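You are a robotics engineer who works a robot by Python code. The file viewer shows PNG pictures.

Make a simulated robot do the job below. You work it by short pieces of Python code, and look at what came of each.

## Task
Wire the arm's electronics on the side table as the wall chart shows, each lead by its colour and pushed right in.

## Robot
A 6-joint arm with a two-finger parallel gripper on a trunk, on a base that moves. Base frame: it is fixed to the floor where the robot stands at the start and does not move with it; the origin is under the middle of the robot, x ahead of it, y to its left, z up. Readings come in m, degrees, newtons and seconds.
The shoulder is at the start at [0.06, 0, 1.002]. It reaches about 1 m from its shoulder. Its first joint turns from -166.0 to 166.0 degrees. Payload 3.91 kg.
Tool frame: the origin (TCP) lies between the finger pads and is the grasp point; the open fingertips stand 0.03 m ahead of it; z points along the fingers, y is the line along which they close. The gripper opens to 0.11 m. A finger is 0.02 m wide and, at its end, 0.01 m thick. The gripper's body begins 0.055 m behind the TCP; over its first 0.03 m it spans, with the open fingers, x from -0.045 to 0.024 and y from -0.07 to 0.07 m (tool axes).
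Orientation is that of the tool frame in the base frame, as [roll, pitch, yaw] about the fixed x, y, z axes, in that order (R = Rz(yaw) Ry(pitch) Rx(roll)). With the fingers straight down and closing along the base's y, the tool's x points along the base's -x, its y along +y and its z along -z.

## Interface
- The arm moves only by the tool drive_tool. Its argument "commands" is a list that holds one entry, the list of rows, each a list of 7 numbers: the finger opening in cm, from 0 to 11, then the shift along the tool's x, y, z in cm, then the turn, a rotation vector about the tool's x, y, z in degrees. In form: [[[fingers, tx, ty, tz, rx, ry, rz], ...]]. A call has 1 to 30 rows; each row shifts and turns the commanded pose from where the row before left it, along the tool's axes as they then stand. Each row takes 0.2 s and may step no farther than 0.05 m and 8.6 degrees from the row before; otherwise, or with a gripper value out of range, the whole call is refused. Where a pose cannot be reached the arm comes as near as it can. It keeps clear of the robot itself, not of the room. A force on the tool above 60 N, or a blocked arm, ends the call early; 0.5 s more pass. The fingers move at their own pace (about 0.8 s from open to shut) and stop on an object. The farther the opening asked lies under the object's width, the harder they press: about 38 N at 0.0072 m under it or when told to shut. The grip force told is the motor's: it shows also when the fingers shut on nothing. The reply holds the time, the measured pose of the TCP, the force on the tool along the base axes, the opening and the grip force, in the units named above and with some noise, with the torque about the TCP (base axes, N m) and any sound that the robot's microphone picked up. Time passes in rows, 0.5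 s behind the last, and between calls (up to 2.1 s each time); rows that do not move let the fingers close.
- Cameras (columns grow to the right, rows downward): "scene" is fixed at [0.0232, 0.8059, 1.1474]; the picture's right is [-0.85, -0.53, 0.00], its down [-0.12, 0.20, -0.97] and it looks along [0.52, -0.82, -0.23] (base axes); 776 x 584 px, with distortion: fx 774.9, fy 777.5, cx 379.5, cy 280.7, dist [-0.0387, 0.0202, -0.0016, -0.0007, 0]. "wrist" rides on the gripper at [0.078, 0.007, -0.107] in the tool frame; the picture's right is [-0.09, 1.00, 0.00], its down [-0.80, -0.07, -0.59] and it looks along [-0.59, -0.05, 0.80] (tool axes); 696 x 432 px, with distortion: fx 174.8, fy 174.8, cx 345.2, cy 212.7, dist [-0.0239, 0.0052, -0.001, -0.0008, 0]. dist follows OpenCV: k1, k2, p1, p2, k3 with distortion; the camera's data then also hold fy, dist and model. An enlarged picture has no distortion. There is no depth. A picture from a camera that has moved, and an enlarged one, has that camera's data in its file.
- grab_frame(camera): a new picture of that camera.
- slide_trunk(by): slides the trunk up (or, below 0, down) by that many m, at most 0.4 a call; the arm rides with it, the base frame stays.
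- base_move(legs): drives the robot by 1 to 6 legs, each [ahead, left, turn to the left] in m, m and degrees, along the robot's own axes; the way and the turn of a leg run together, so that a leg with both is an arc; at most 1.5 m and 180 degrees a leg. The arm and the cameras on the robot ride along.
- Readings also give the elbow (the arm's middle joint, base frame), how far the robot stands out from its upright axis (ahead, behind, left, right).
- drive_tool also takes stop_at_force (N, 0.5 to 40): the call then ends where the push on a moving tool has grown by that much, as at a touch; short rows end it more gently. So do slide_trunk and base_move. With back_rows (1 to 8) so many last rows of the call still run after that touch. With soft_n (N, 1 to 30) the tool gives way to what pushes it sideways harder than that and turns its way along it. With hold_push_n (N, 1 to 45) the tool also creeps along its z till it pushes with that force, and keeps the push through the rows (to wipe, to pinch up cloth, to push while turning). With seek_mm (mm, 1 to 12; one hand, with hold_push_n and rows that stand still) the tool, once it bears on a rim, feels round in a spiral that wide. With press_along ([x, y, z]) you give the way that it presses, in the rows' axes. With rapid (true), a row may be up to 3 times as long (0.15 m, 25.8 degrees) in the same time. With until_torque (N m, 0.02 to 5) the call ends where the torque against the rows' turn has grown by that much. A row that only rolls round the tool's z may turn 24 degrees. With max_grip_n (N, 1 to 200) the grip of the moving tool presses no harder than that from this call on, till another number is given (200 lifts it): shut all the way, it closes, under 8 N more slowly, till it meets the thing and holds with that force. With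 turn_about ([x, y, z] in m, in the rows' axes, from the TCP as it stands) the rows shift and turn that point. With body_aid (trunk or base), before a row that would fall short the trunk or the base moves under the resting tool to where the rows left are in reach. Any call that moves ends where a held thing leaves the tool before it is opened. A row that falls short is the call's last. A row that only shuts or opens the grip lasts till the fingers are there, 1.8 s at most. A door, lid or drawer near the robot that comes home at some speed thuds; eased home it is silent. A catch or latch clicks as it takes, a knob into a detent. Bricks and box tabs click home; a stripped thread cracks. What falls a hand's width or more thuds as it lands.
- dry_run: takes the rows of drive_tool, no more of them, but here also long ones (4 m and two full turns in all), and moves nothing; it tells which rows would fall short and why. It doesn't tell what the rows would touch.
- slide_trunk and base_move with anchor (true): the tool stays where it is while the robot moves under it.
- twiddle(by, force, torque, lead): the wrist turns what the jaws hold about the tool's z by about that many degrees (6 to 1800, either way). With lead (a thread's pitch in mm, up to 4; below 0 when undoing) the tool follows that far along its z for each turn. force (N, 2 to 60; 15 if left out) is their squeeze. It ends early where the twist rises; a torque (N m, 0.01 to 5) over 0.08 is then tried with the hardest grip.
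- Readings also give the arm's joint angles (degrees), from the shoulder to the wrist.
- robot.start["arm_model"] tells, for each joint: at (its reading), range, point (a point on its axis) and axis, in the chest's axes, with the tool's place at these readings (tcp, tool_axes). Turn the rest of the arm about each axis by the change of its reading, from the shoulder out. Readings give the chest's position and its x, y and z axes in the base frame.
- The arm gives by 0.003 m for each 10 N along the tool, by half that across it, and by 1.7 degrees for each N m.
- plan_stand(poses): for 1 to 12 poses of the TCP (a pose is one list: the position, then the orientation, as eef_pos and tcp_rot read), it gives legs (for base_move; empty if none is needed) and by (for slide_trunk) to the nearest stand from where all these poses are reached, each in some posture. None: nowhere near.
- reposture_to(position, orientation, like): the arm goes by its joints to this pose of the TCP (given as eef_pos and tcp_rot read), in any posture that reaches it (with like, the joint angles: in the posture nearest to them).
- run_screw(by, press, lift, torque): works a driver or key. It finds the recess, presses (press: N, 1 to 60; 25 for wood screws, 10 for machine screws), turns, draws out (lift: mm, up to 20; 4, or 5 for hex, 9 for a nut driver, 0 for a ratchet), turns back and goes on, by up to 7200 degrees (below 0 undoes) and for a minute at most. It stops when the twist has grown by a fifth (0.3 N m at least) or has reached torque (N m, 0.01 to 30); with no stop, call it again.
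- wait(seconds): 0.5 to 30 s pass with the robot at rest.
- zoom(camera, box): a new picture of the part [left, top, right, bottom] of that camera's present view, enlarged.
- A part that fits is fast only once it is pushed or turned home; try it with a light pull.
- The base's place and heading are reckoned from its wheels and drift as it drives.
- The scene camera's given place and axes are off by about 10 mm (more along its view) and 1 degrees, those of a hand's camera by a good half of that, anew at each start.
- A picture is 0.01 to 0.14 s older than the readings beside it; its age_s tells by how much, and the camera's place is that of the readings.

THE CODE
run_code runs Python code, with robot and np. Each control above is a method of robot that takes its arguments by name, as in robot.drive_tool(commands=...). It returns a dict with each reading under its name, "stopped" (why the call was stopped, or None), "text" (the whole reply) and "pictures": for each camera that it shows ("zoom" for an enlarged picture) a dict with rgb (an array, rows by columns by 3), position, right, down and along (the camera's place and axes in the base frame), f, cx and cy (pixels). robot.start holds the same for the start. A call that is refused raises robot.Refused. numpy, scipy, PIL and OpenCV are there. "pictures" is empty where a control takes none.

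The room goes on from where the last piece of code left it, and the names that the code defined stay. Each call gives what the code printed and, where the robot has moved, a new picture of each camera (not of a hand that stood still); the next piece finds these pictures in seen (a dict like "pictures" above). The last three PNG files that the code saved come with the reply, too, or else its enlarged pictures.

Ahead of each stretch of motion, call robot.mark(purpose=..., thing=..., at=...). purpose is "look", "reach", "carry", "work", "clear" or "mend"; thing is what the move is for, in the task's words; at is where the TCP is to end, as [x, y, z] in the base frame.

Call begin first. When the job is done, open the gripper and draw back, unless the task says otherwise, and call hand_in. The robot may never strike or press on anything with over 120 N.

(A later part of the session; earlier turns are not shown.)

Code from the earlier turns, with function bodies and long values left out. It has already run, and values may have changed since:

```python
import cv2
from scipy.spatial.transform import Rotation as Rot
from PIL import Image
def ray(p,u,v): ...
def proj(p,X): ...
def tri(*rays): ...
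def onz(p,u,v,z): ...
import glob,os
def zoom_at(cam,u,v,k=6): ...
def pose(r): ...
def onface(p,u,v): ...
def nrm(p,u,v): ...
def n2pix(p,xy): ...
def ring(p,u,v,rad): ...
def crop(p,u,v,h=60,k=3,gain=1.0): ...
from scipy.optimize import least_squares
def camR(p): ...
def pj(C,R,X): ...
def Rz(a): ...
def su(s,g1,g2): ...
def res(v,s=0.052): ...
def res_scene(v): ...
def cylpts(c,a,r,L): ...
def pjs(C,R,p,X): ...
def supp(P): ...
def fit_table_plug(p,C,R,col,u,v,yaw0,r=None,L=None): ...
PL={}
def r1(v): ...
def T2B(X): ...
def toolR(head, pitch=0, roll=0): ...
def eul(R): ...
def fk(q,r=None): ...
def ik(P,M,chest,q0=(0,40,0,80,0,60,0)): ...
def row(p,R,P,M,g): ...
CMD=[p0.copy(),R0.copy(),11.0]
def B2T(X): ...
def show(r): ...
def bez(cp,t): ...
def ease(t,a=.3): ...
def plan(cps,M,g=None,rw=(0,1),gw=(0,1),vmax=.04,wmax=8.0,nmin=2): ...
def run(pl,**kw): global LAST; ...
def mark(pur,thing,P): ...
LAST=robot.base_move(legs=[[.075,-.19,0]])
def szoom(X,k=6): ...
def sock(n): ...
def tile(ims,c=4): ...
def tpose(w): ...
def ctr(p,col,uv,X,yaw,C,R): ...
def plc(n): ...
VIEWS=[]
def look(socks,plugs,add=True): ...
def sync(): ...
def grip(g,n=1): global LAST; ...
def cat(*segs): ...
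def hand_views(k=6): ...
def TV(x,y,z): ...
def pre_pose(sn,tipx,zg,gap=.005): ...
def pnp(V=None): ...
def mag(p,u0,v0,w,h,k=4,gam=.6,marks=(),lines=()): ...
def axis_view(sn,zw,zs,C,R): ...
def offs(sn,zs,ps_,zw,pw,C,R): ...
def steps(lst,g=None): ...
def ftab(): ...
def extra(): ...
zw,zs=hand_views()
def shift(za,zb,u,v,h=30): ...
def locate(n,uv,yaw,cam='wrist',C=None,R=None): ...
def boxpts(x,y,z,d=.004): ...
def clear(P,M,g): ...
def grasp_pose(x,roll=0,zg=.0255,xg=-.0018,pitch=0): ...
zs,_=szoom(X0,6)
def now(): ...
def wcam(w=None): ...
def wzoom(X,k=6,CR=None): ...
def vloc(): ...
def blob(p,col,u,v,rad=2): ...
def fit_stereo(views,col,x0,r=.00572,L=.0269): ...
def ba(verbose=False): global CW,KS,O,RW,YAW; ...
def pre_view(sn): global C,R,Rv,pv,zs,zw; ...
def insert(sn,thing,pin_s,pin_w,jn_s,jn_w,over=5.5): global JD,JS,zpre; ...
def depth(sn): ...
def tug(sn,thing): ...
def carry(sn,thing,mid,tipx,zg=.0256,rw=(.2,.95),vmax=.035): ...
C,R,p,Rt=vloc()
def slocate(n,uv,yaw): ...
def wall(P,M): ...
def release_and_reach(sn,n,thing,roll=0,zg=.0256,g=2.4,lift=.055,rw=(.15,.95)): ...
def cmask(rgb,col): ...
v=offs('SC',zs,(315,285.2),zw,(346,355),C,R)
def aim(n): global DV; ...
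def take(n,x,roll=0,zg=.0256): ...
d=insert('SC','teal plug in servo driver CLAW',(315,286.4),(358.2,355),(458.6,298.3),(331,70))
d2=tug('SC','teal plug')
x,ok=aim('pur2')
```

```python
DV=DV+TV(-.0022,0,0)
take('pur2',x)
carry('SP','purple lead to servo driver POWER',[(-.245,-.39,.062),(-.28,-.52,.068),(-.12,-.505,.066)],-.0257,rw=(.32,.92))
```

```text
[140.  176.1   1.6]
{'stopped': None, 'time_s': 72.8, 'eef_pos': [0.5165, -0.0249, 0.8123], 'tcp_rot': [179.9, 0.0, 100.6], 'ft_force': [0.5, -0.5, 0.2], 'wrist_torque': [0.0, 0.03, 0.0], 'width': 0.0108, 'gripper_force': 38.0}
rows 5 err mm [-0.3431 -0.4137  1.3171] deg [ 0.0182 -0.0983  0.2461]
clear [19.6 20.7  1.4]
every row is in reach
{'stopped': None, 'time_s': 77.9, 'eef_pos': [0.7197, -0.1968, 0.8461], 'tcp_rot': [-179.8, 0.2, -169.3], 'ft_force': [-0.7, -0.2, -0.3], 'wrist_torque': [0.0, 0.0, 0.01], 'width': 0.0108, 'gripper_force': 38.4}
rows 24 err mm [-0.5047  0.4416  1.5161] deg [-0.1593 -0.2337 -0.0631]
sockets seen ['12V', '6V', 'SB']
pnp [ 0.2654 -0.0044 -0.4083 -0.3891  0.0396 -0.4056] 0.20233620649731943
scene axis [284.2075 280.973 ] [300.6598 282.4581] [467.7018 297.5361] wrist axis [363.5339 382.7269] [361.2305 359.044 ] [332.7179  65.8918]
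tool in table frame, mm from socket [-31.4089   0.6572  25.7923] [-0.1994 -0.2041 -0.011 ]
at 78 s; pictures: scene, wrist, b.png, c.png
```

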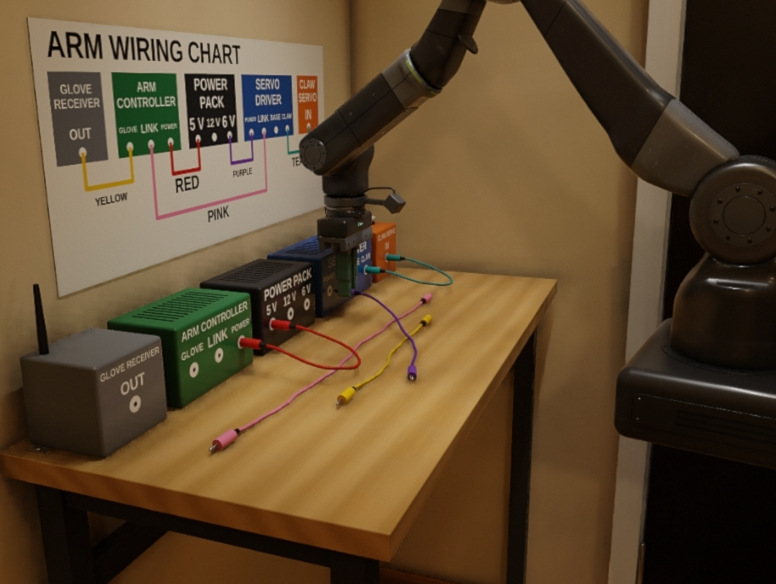

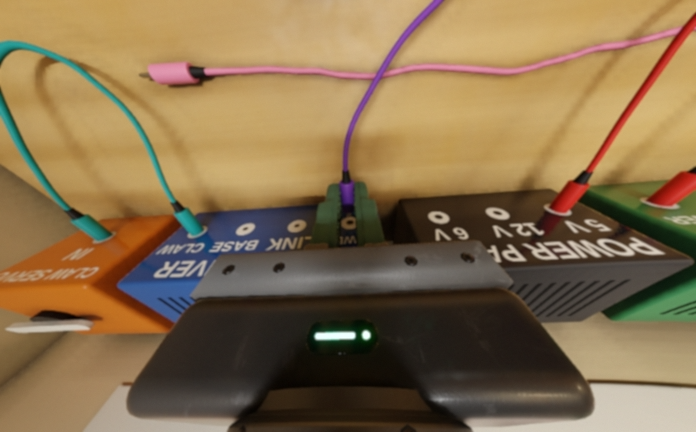

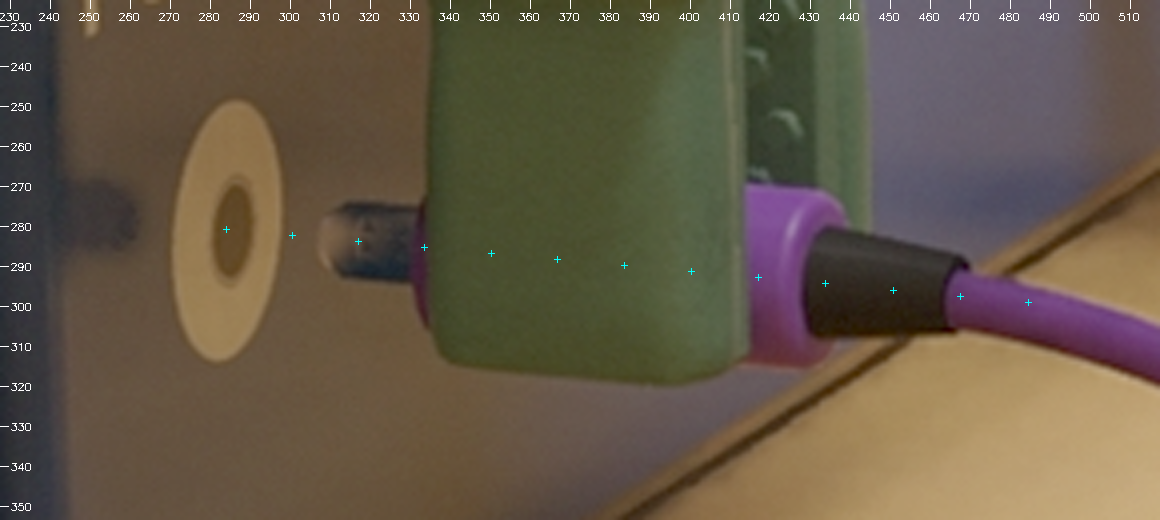

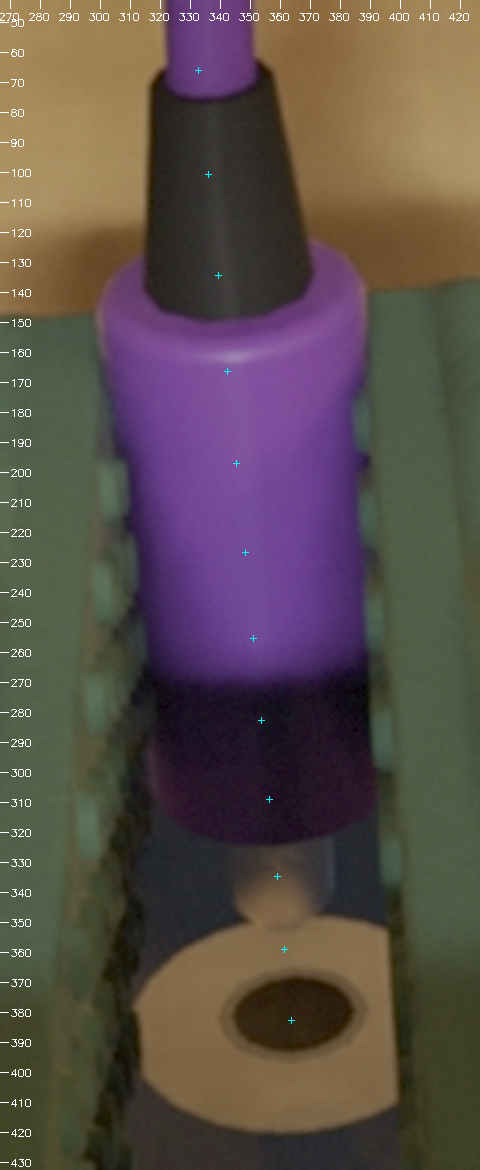

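```python
CMD[0]=(CMD[0]+pv)/2
def tug(sn,thing):
    back=min((-ftab()[0]+2.2)*.39,8)
    mark('work','light pull on '+thing,CMD[0]+TV(-back/1000,0,0))
    run(steps([(-back/3,0,-.15)]*3));extra();return depth(sn)
d=insert('SP','purple plug in servo driver POWER',(320,283.5),(360.3,335),(467.5,297.5),(337,66))
assert d<39.2 and not LAST['stopped']
d2=tug('SP','purple plug');assert d2-d<.3
slocate('pur1',(411,372),120)
release_and_reach('SP','pur1','purple lead, left plug',rw=(.1,.97))
x,ok=aim('pur1');print(ok)
```

```text
dy dz xs xw mm [  0.2358   0.27   -10.9734 -10.0901]
dy dz xs xw mm [  0.5717   0.1711 -55.1795 -55.0094]
to go 16.794470084882256
{'stopped': None, 'time_s': 80.2, 'eef_pos': [0.7358, -0.1945, 0.8461], 'tcp_rot': [-179.9, -0.9, -169.2], 'ft_force': [-16.0, -2.6, 2.9], 'wrist_torque': [-0.03, 0.29, 0.02], 'width': 0.0109, 'gripper_force': 37.5}
rows 10 err mm [-5.9414 -1.4467  1.0899] deg [-0.2666  0.8654  0.038 ]
['heard: snap'] F table [-16.2041   0.4336   2.9   ]
junction mm from face, height [38.239   0.2589] match 0.865
{'stopped': None, 'time_s': 81.0, 'eef_pos': [0.7354, -0.1945, 0.8458], 'tcp_rot': [-179.8, -0.2, -169.2], 'ft_force': [0.6, -0.9, -2.1], 'wrist_torque': [-0.01, 0.0, -0.03], 'width': 0.0109, 'gripper_force': 38.2}
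rows 3 err mm [ 0.7099 -0.1064  1.2399] deg [-0.2339  0.1591  0.0376]
[] F table [ 0.4214 -0.9962 -2.1   ]
junction mm from face, height [38.2707 -0.0727] match 0.867
pur1 [ -0.1883  -0.3065 190.4568] 93.36
clear [  9.    5.9  34.6 322. ]
would fall short: row 27, 28, 30 (row 27: joint 6 at its end (1 is at the shoulder); short by 0.008 m and 6.0 degrees; another posture of the arm reaches the last pose; with body_aid the robot looks for a place from which the rows are in reach)
Traceback (most recent call last):
  File "code41", line 10, in <module>
    release_and_reach('SP','pur1','purple lead, left plug',rw=(.1,.97))
    ~~~~~~~~~~~~~~~~~^^^^^^^^^^^^^^^^^^^^^^^^^^^^^^^^^^^^^^^^^^^^^^^^^^
  File "code36", line 9, in release_and_reach
    t=robot.dry_run(commands=[pl[0][:30]])['text'];print(t);assert 'every row' in t
                                                                   ^^^^^^^^^^^^^^^^
AssertionError
at 81 s; pictures: scene, wrist, c.png, a.png
```

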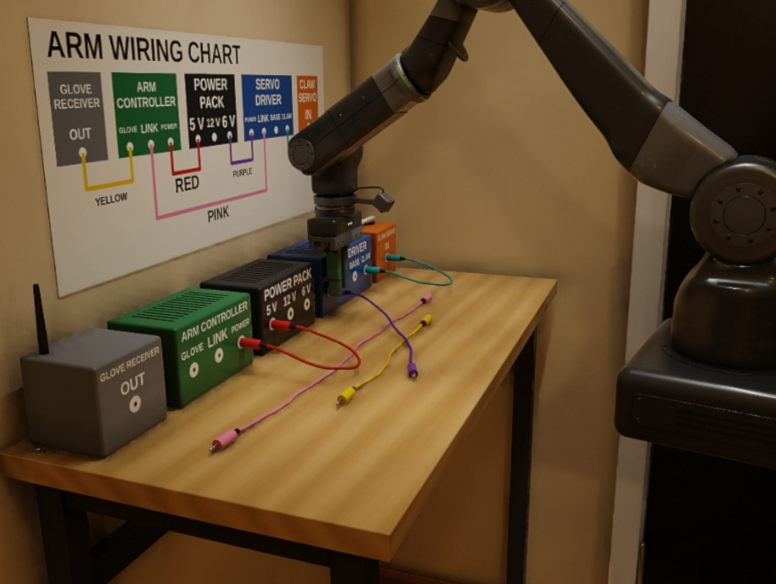

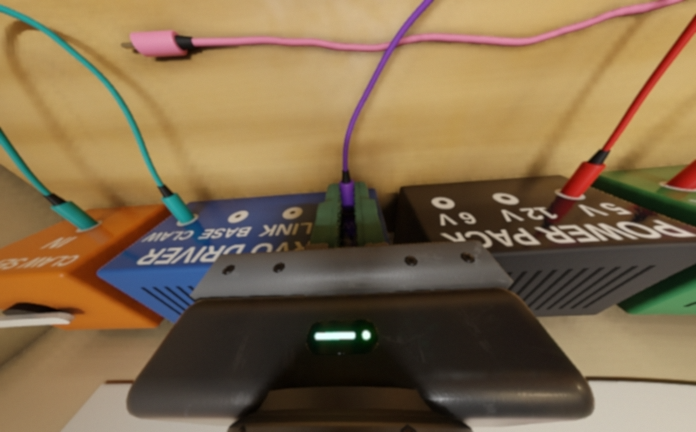

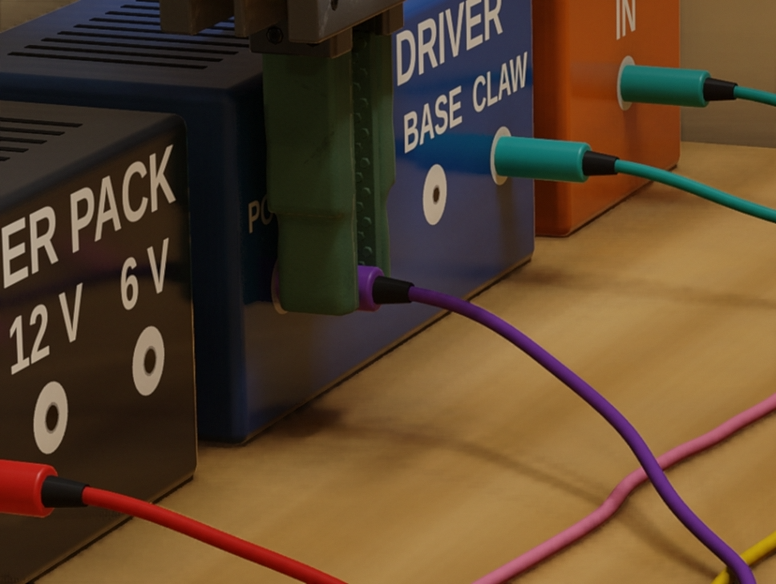

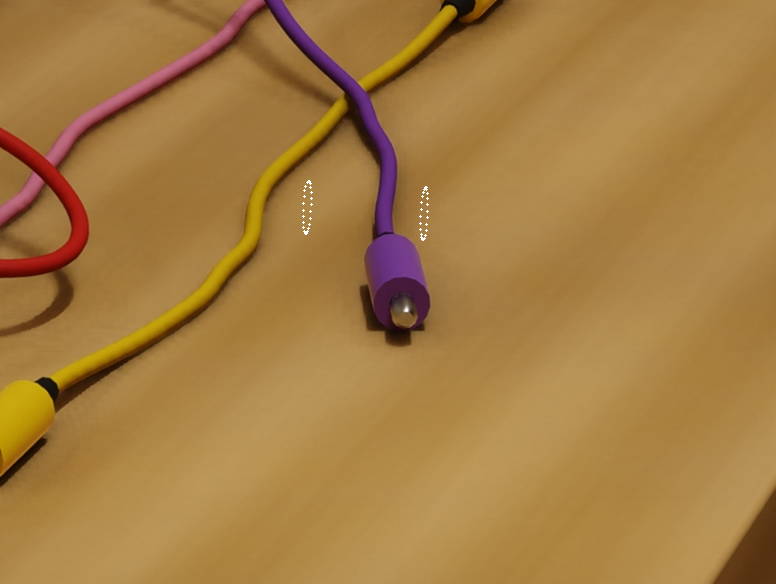

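```python
def fit_table_plug(p,C,R,col,u,v,yaw0,r=.00572,L=.0269):
    d=R@np.r_[nrm(p,u,v),1];dep=(r-C[2])/d[2]
    P=blob(p,col,u,v,rad=int(.0026*p['f']/dep));h=supp(P)+.4
    xy=nrm(p,*P.mean(0));d=R@np.r_[xy,1];c=C+d*(r-C[2])/d[2]
    rr=lambda x:supp(pjs(C,R,p,cylpts(np.array([x[0],x[1],r]),np.array([np.cos(x[2]),np.sin(x[2]),0]),r,L)))-h
    f=least_squares(rr,[c[0],c[1],np.radians(yaw0)],loss='soft_l1',x_scale=[.001,.001,.03]);x=f.x.copy();x[2]=np.degrees(x[2]);return x,np.sqrt(np.mean(f.fun**2))
slocate('pur1',(412,371),112);assert 100<PL['pur1'][2]<125;os.replace('a.png','b.png')
run(steps([(-1,0,-.1)]));extra();assert depth('SP')-d<.3
release_and_reach('SP','pur1','purple lead, left plug',rw=(.1,.97))
x,ok=aim('pur1');print(ok)
```

```text
pur1 [ -0.2059  -0.2754 112.612 ] 3.02
{'stopped': None, 'time_s': 81.3, 'eef_pos': [0.7353, -0.1945, 0.8458], 'tcp_rot': [-179.8, 0.0, -169.3], 'ft_force': [3.1, -0.1, -1.4], 'wrist_torque': [-0.04, -0.04, -0.03], 'width': 0.0109, 'gripper_force': 38.0}
rows 1 err mm [1.5923 0.0804 1.3399] deg [-0.1965 -0.0372 -0.0628]
[] F table [ 3.0268 -0.6771 -1.4   ]
junction mm from face, height [38.2654 -0.2631] match 0.867
clear [  9.3   6.9  34.6 325. ]
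every row is in reach
{'stopped': None, 'time_s': 82.2, 'eef_pos': [0.7348, -0.1936, 0.8459], 'tcp_rot': [-179.8, 0.0, -169.3], 'ft_force': [0.4, 0.3, 0.2], 'wrist_torque': [0.0, 0.02, 0.01], 'width': 0.0229, 'gripper_force': 0.1}
{'stopped': None, 'time_s': 86.7, 'eef_pos': [0.5003, -0.024, 0.8454], 'tcp_rot': [-180.0, -0.1, -56.7], 'ft_force': [0.1, -0.9, -0.2], 'wrist_torque': [-0.01, -0.02, 0.02], 'width': 0.0229, 'gripper_force': 0.1}
rows 21 err mm [0.3063 0.832  1.2738] deg [-0.0835 -0.055  -0.0748]
sockets seen ['OUT', 'GLOVE', 'LINK']
pnp [-0.3632  0.075  -0.322  -0.5273  0.4166  0.5898] 0.20130931073544078
pur1 [ -0.2083  -0.2687 113.4141] 1.51 was [ -0.2059  -0.2754 112.612 ]
cmd - seen mm [ 0.7385 -1.1727 -0.4942]
False
at 87 s; pictures: scene, wrist, b.png, c.png, a.png
```

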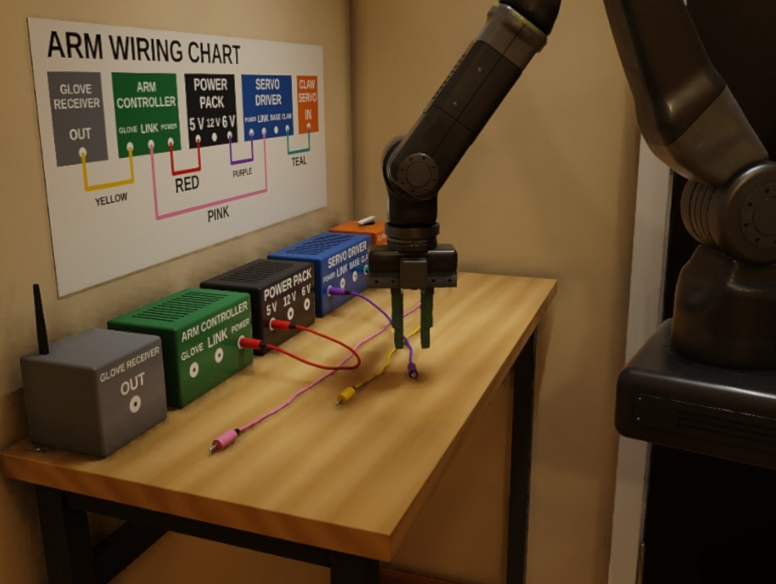

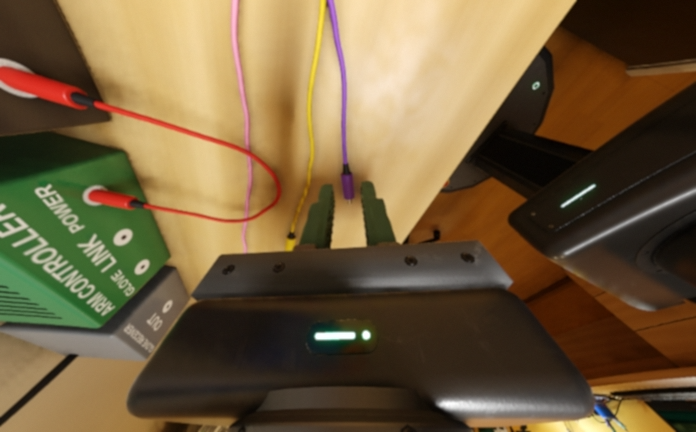

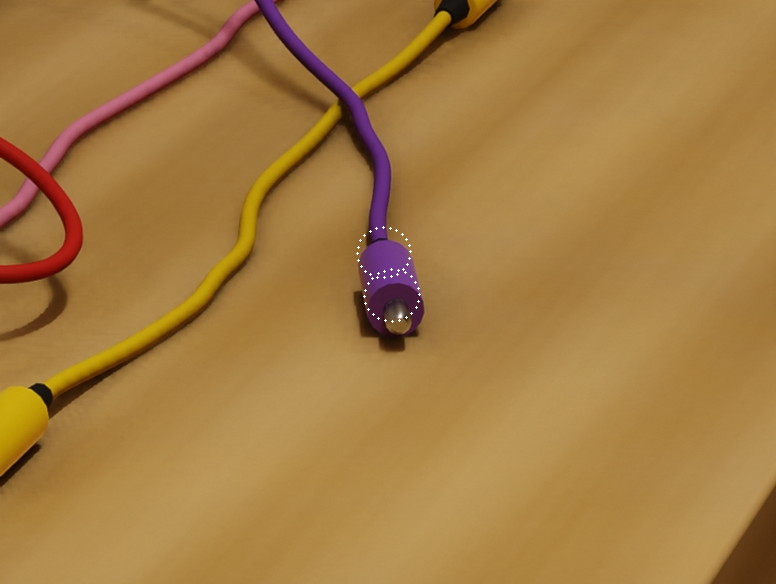

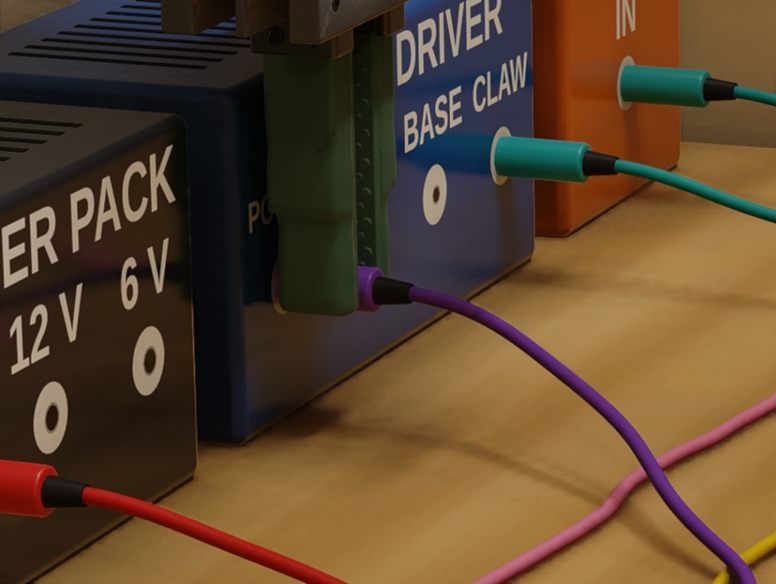

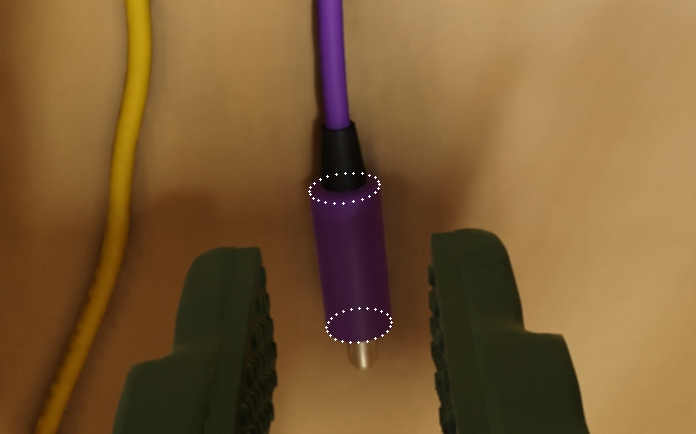

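```python
take('pur1',x)
carry('6V','purple lead to power pack 6 V',[(-.205,-.36,.07),(-.11,-.412,.066)],-.0252,rw=(.08,.95))
```

```text
[156.4 193.1   1.6]
{'stopped': None, 'time_s': 88.5, 'eef_pos': [0.4968, -0.0193, 0.8119], 'tcp_rot': [-179.7, -0.1, -55.7], 'ft_force': [0.8, 0.4, 0.0], 'wrist_torque': [0.04, 0.02, -0.02], 'width': 0.0111, 'gripper_force': 37.9}
rows 5 err mm [-0.203   0.2741  1.268 ] deg [ 0.0861 -0.3043  0.1234]
clear [19.2 20.2  1.1]
every row is in reach
{'stopped': None, 'time_s': 93.1, 'eef_pos': [0.7063, -0.1133, 0.8468], 'tcp_rot': [179.9, -0.2, -169.2], 'ft_force': [-0.4, 1.4, 0.0], 'wrist_torque': [0.0, -0.01, 0.0], 'width': 0.0111, 'gripper_force': 37.8}
rows 21 err mm [1.514  0.1504 2.2161] deg [0.0608 0.2152 0.037 ]
sockets seen ['LINK', '12V', 'SL', 'SB']
pnp [-0.2146 -0.368  -0.3176  1.3526  0.2394  0.4373] 0.2619772730468641
scene axis [279.3209 279.7492] [296.6287 281.4452] [472.5284 298.6826] wrist axis [365.0163 385.3919] [362.7742 361.299 ] [335.058  63.477]
tool in table frame, mm from socket [-29.5688   0.0912  26.4158] [0.1325 0.2174 0.0755]
at 93 s; pictures: scene, wrist, b.png, c.png
```

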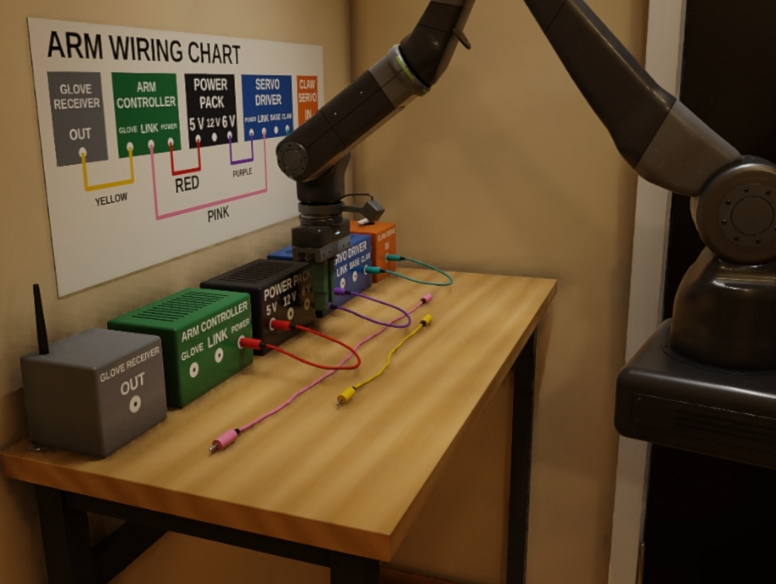

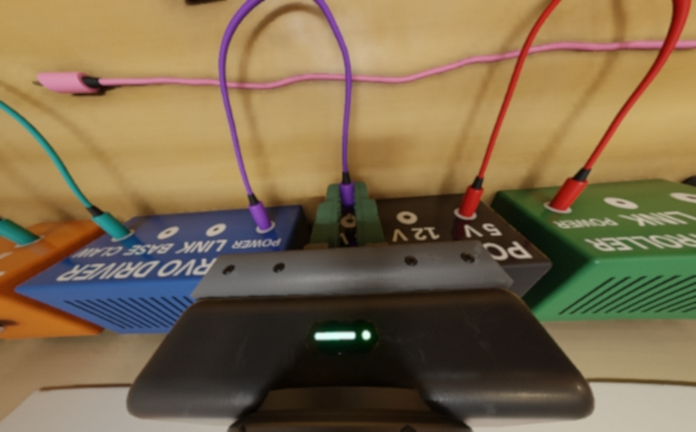

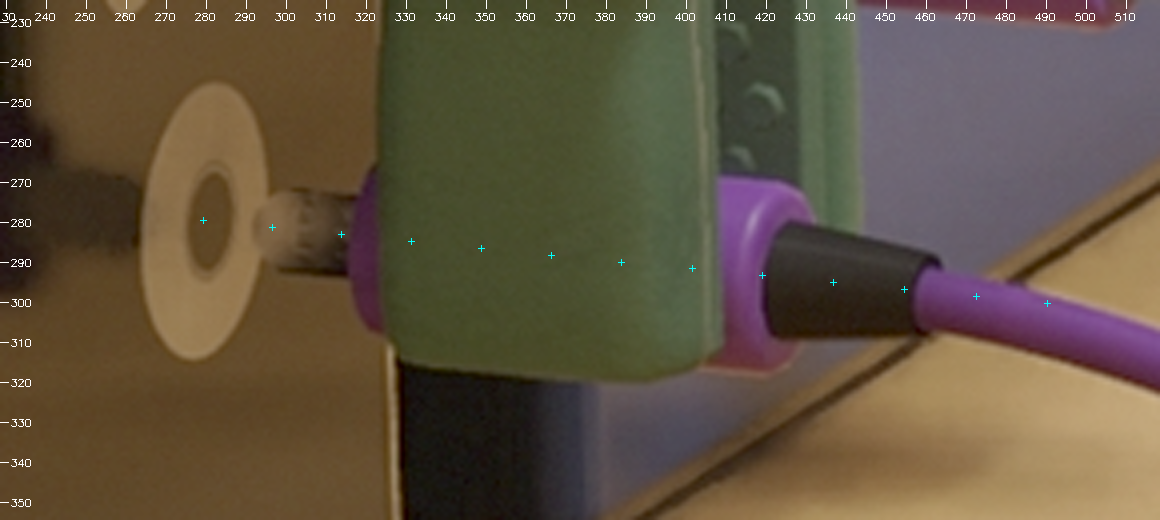

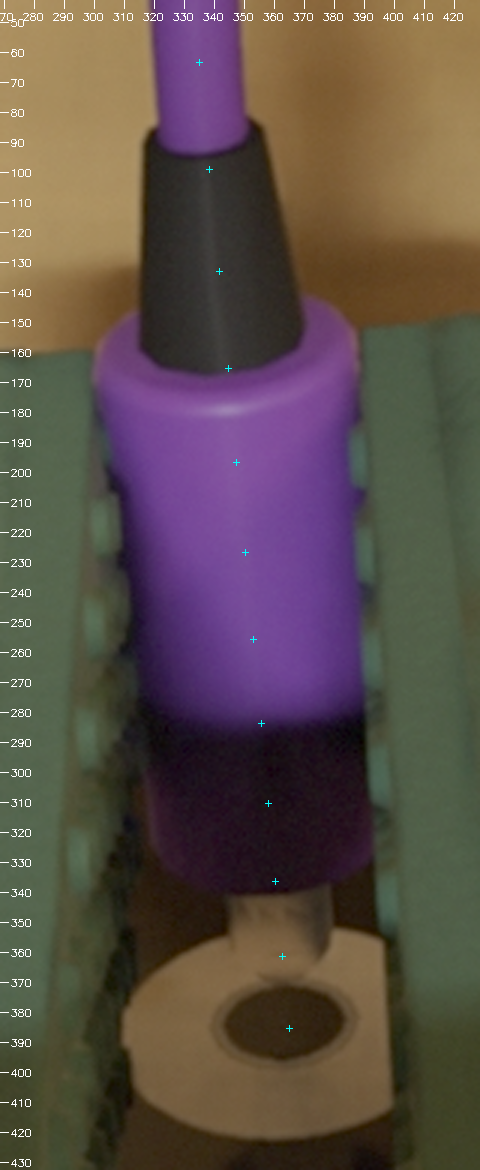

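```python
CMD[0]=(CMD[0]+pv)/2
def tug(sn,thing):
    back=min((-ftab()[0]+2.2)*.42,8)
    mark('work','light pull on '+thing,CMD[0]+TV(-back/1000,0,0))
    run(steps([(-back/3,0,-.15)]*3));extra();return depth(sn)
d=insert('6V','purple plug in power pack 6 V',(305,282),(363.2,350),(461,298.3),(337,84))
assert d<39.2 and not LAST['stopped']
d2=tug('6V','purple plug');assert d2-d<.3
old=PL['pink2'].copy();slocate('pink2',(426,299),-92);assert np.linalg.norm(old[:2]-PL['pink2'][:2])<.01 and abs(PL['pink2'][2]+92)<8
release_and_reach('6V','pink2','pink lead, right plug',lift=.06)
x,ok=aim('pink2');print(ok)
```

```text
dy dz xs xw mm [ 0.2401  0.1474 -7.5353 -7.3781]
dy dz xs xw mm [ -0.0043  -0.2011 -51.7606 -52.0432]
to go 13.601906203135826
{'stopped': None, 'time_s': 95.1, 'eef_pos': [0.7179, -0.1104, 0.8455], 'tcp_rot': [180.0, -1.0, -169.2], 'ft_force': [-13.7, -3.0, 1.4], 'wrist_torque': [-0.03, 0.26, 0.03], 'width': 0.0111, 'gripper_force': 38.0}
rows 9 err mm [-5.9983 -0.3846  0.0555] deg [-0.1871  0.9823  0.0372]
['heard: snap'] F table [-14.0192  -0.3888   1.4   ]
junction mm from face, height [38.341   0.3873] match 0.911
{'stopped': None, 'time_s': 95.9, 'eef_pos': [0.7175, -0.1105, 0.8452], 'tcp_rot': [179.9, -0.2, -169.2], 'ft_force': [0.7, 0.8, -0.2], 'wrist_torque': [0.0, -0.01, 0.05], 'width': 0.0111, 'gripper_force': 37.9}
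rows 3 err mm [0.294  0.7875 0.2055] deg [0.0608 0.2152 0.037 ]
[] F table [ 0.8371  0.6552 -0.2   ]
junction mm from face, height [38.3989 -0.0346] match 0.909
pink2 [ -0.1225  -0.5989 -88.931 ] 3.77
clear [ 10.    7.6  34.6 210. ]
every row is in reach
{'stopped': None, 'time_s': 96.7, 'eef_pos': [0.7158, -0.1106, 0.8467], 'tcp_rot': [179.9, -0.2, -169.2], 'ft_force': [0.9, -1.3, 0.6], 'wrist_torque': [-0.01, -0.02, 0.02], 'width': 0.023, 'gripper_force': 0.1}
{'stopped': None, 'time_s': 101.2, 'eef_pos': [0.6465, -0.3389, 0.8452], 'tcp_rot': [179.9, -0.4, 101.8], 'ft_force': [0.0, 0.1, -0.4], 'wrist_torque': [-0.02, -0.01, 0.02], 'width': 0.023, 'gripper_force': 0.1}
rows 18 err mm [-1.1059 -0.9177  1.0738] deg [ 0.412  -0.016  -0.0321]
sockets seen ['SL', 'SB']
pnp [ 0.6068  0.5404 -0.2025  0.1939 -0.2096  0.543 ] 0.294427513522155
pink2 [ -0.1225  -0.5947 -92.5469] 1.5 was [ -0.1225  -0.5989 -88.931 ]
cmd - seen mm [ 0.5117  0.3179 -0.8616]
True
at 101 s; pictures: scene, wrist, c.png, a.png
```

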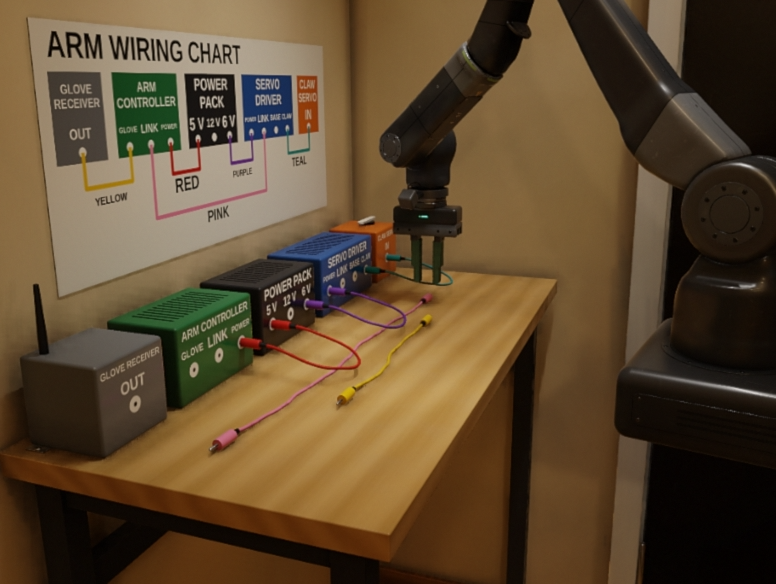

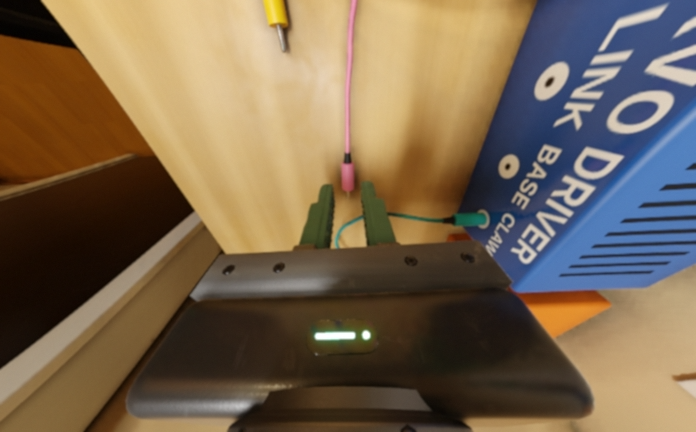

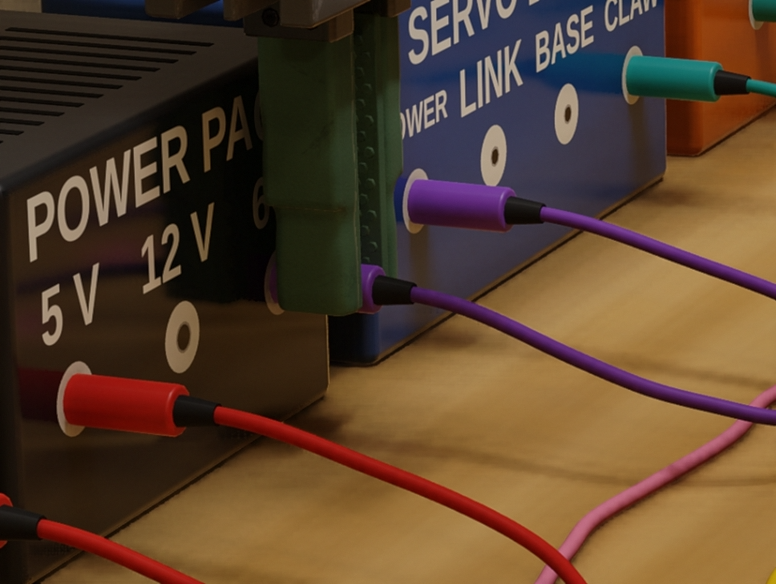

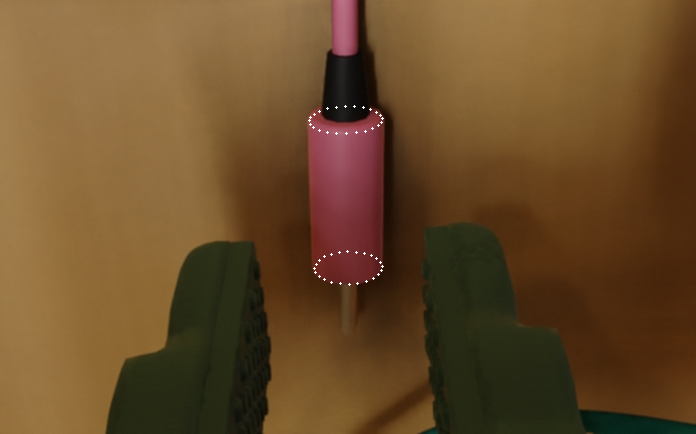

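```python
take('pink2',x)
carry('SL','pink lead to servo driver LINK',[(-.10,-.59,.064),(-.075,-.555,.064)],-.0298,rw=(.12,.95))
```

```text
[ 71.2 105.7   1.6]
{'stopped': None, 'time_s': 103.3, 'eef_pos': [0.6482, -0.3335, 0.8132], 'tcp_rot': [-179.9, -0.1, 98.5], 'ft_force': [0.6, -0.2, 0.6], 'wrist_torque': [-0.03, 0.03, 0.02], 'width': 0.011, 'gripper_force': 38.1}
rows 6 err mm [ 0.7778 -0.2473  2.9354] deg [0.0844 0.1135 0.2842]
clear [20.3 24.8  0.7]
every row is in reach
{'stopped': None, 'time_s': 107.3, 'eef_pos': [0.7258, -0.2496, 0.8449], 'tcp_rot': [-179.8, 0.0, -169.3], 'ft_force': [-0.4, -0.3, -0.7], 'wrist_torque': [0.05, 0.02, 0.03], 'width': 0.011, 'gripper_force': 38.2}
rows 18 err mm [-0.2916  0.5665  0.3161] deg [-0.1965 -0.0372 -0.0628]
sockets seen ['12V']
pnp [ 0.0137  0.1921  0.2831  0.2975 -0.1291  0.0732] 0.135653211315569
scene axis [286.1191 283.9485] [302.2152 285.3324] [465.5491 299.3756] wrist axis [362.8829 378.5087] [360.5636 355.2494] [331.9684  68.4864]
tool in table frame, mm from socket [-34.3374   1.0079  26.0071] [-0.1652  0.0466 -0.0654]
at 107 s; pictures: scene, wrist, b.png, c.png
```

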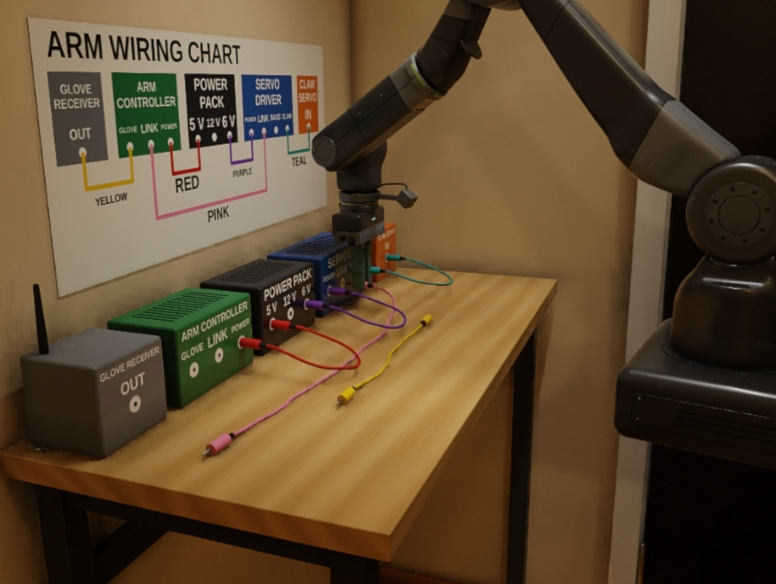

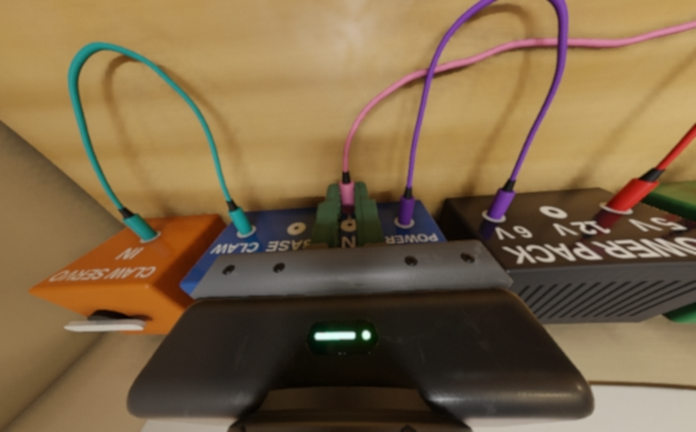

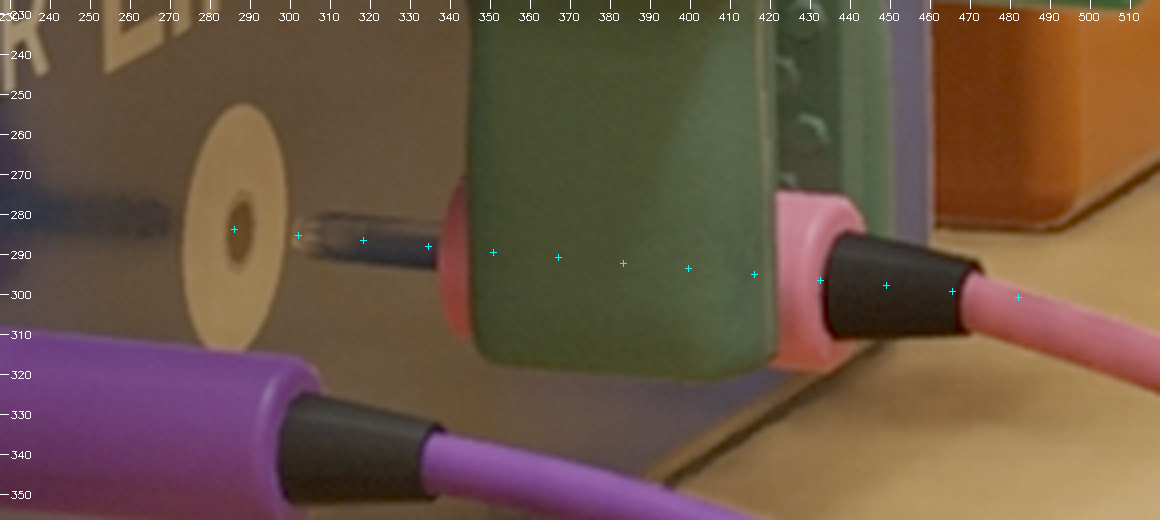

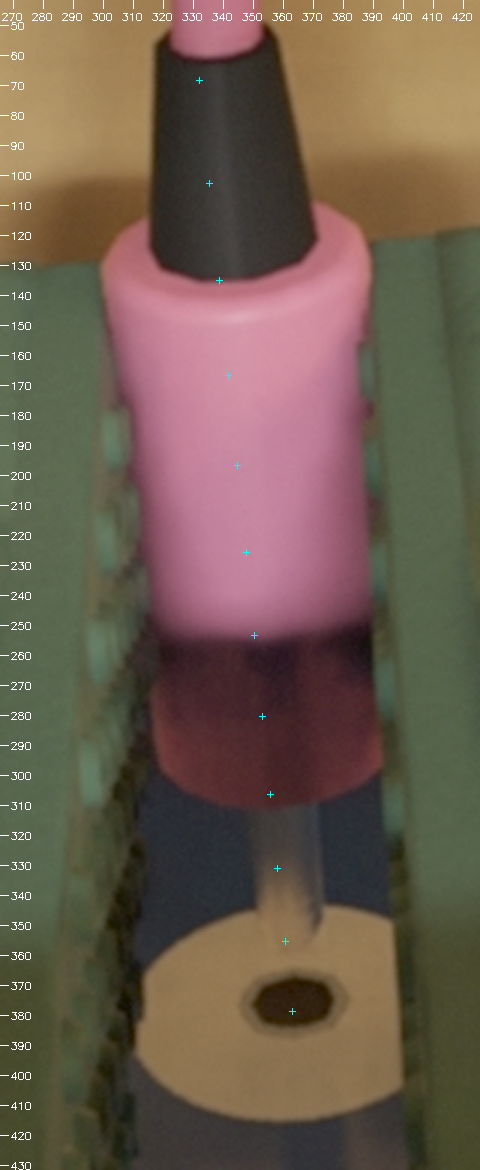

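```python
_cm=cmask
def cmask(rgb,col):
    m=_cm(rgb,col)
    if col=='pink':
        a=cv2.GaussianBlur(rgb,(0,0),0.8).astype(float);r,g,b=a[...,0],a[...,1],a[...,2];m|=(g<.47*r)&(r>80)&(b>.5*g)&(g>.2*r)
    return m
CMD[0]=(CMD[0]+pv)/2
def tug(sn,thing):
    back=min(((-ftab()[0]+2.2)*.42+7.6)/2,8)
    mark('work','light pull on '+thing,CMD[0]+TV(-back/1000,0,0))
    run(steps([(-back/3,0,-.15)]*3));extra();return depth(sn)
d=insert('SL','pink plug in servo driver LINK',(312,285.5),(361.8,341),(471.5,301),(337.3,53))
assert d<39.2 and not LAST['stopped']
d2=tug('SL','pink plug');assert d2-d<.3
slocate('pink1',(220,442),85);assert np.linalg.norm(PL['pink1'][:2]-[-.095,-.01])<.025 and abs(PL['pink1'][2]-85)<15
release_and_reach('SL','pink1','pink lead, left plug',lift=.07)
x,ok=aim('pink1');print(ok)
```

```text
dy dz xs xw mm [ 0.4433  0.321  -8.2322 -8.2004]
dy dz xs xw mm [  0.9084  -0.0709 -57.1536 -57.0989]
to go 18.82622725553051
{'stopped': None, 'time_s': 109.7, 'eef_pos': [0.7447, -0.2471, 0.8457], 'tcp_rot': [179.9, -0.7, -169.3], 'ft_force': [-13.5, -0.2, -0.9], 'wrist_torque': [-0.02, 0.27, 0.06], 'width': 0.011, 'gripper_force': 38.0}
rows 11 err mm [-5.5058 -1.579   0.6335] deg [-0.0321  0.7064 -0.0634]
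['heard: snap'] F table [-13.2999   2.3246  -0.9   ]
junction mm from face, height [38.331   0.0625] match 0.887
{'stopped': None, 'time_s': 110.5, 'eef_pos': [0.7444, -0.2471, 0.8454], 'tcp_rot': [-179.9, -0.1, -169.3], 'ft_force': [3.5, 0.2, -2.9], 'wrist_torque': [-0.02, 0.02, 0.0], 'width': 0.011, 'gripper_force': 37.7}
rows 3 err mm [ 1.125  -0.2616  0.7835] deg [-0.1169  0.0796 -0.0627]
[] F table [ 3.4758 -0.4571 -2.9   ]
junction mm from face, height [38.3704 -0.3952] match 0.895
pink1 [-0.0937 -0.0103 84.8409] 1.53
clear [  9.6   7.3  34.6 271. ]
every row is in reach
{'stopped': None, 'time_s': 112.3, 'eef_pos': [0.7442, -0.2466, 0.8439], 'tcp_rot': [-179.9, 0.0, -169.3], 'ft_force': [0.4, -0.7, 0.2], 'wrist_torque': [-0.01, -0.03, 0.0], 'width': 0.0227, 'gripper_force': 0.0}
{'stopped': None, 'time_s': 117.9, 'eef_pos': [0.5609, 0.2683, 0.8461], 'tcp_rot': [-179.9, -0.2, -84.2], 'ft_force': [1.0, -0.3, -0.5], 'wrist_torque': [-0.01, -0.01, -0.02], 'width': 0.0227, 'gripper_force': 0.1}
rows 22 err mm [-1.9161 -1.0529  1.9738] deg [-0.1891 -0.1194  0.1965]
sockets seen ['OUT', 'GLOVE']
pnp [ 0.7031  0.8198 -0.3406  0.3124 -0.2091  0.2392] 0.37189628119194623
pink1 [-0.0933 -0.0106 86.3991] 1.74 was [-0.0937 -0.0103 84.8409]
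cmd - seen mm [ 1.1071 -1.2075 -0.9921]
True
at 118 s; pictures: scene, wrist, c.png, a.png
```

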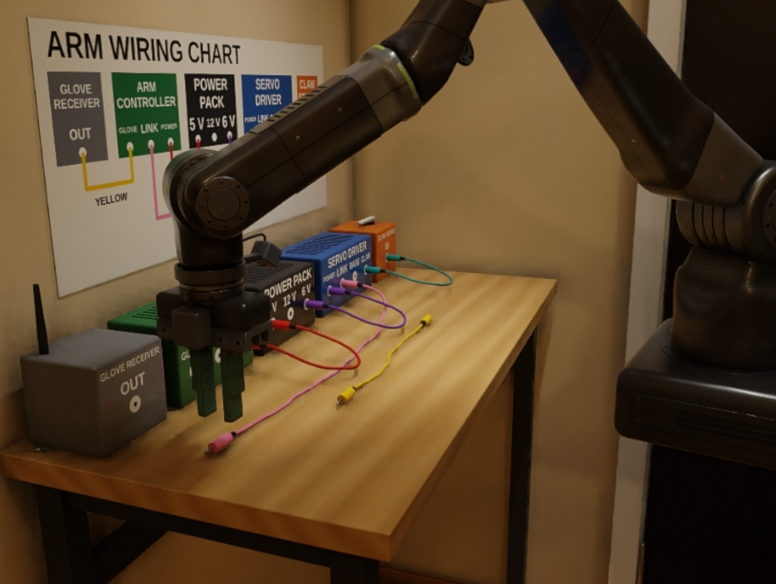

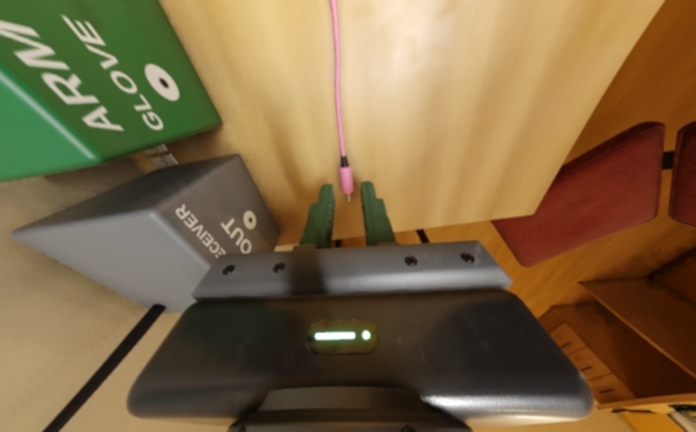

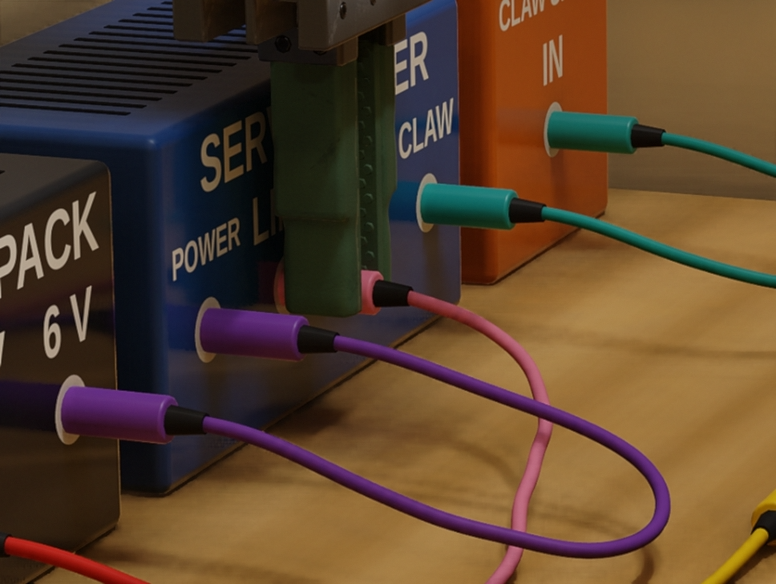

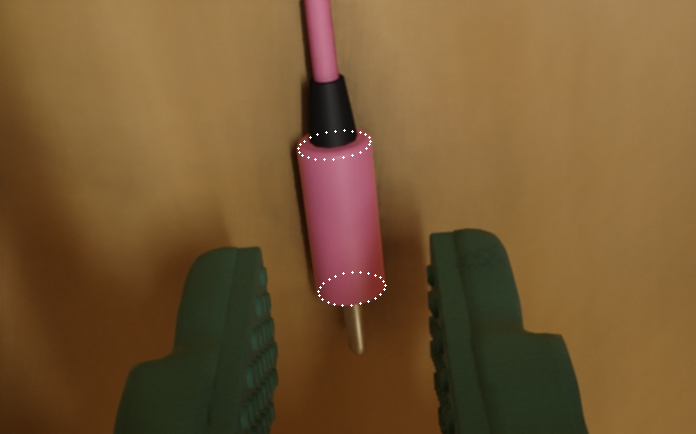

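```python
take('pink1',x)
carry('LINK','pink lead to arm controller LINK',[(-.05,-.06,.066),(-.058,-.165,.064)],-.0298,rw=(.12,.8))
```

```text
[40.4 75.2  1.6]
{'stopped': None, 'time_s': 119.7, 'eef_pos': [0.5631, 0.2668, 0.8115], 'tcp_rot': [-179.7, -0.2, -83.0], 'ft_force': [0.2, 0.4, -0.4], 'wrist_torque': [-0.02, -0.01, 0.01], 'width': 0.011, 'gripper_force': 38.2}
rows 5 err mm [-1.3045 -1.153   1.3659] deg [-0.1615 -0.3224 -0.1614]
clear [20.3 24.8  0.6]
every row is in reach
{'stopped': None, 'time_s': 124.0, 'eef_pos': [0.6528, 0.1311, 0.8462], 'tcp_rot': [179.9, 0.1, -169.0], 'ft_force': [-0.5, 0.2, -0.5], 'wrist_torque': [-0.02, 0.0, -0.03], 'width': 0.011, 'gripper_force': 38.2}
rows 20 err mm [-0.7814 -0.1914  1.6161] deg [ 0.1171 -0.0793  0.2373]
sockets seen ['OUT', 'GLOVE', '12V']
pnp [-0.0859  0.4094  0.2453  0.659  -0.0633  0.3408] 0.17891367054885374
scene axis [260.0238 274.365 ] [280.317 276.992] [487.3385 303.7912] wrist axis [364.4162 377.9461] [362.3051 354.8262] [336.2842  69.8537]
tool in table frame, mm from socket [-34.8975   0.456   26.6202] [ 0.1205 -0.0904  0.2529]
at 124 s; pictures: scene, wrist, b.png, c.png
```

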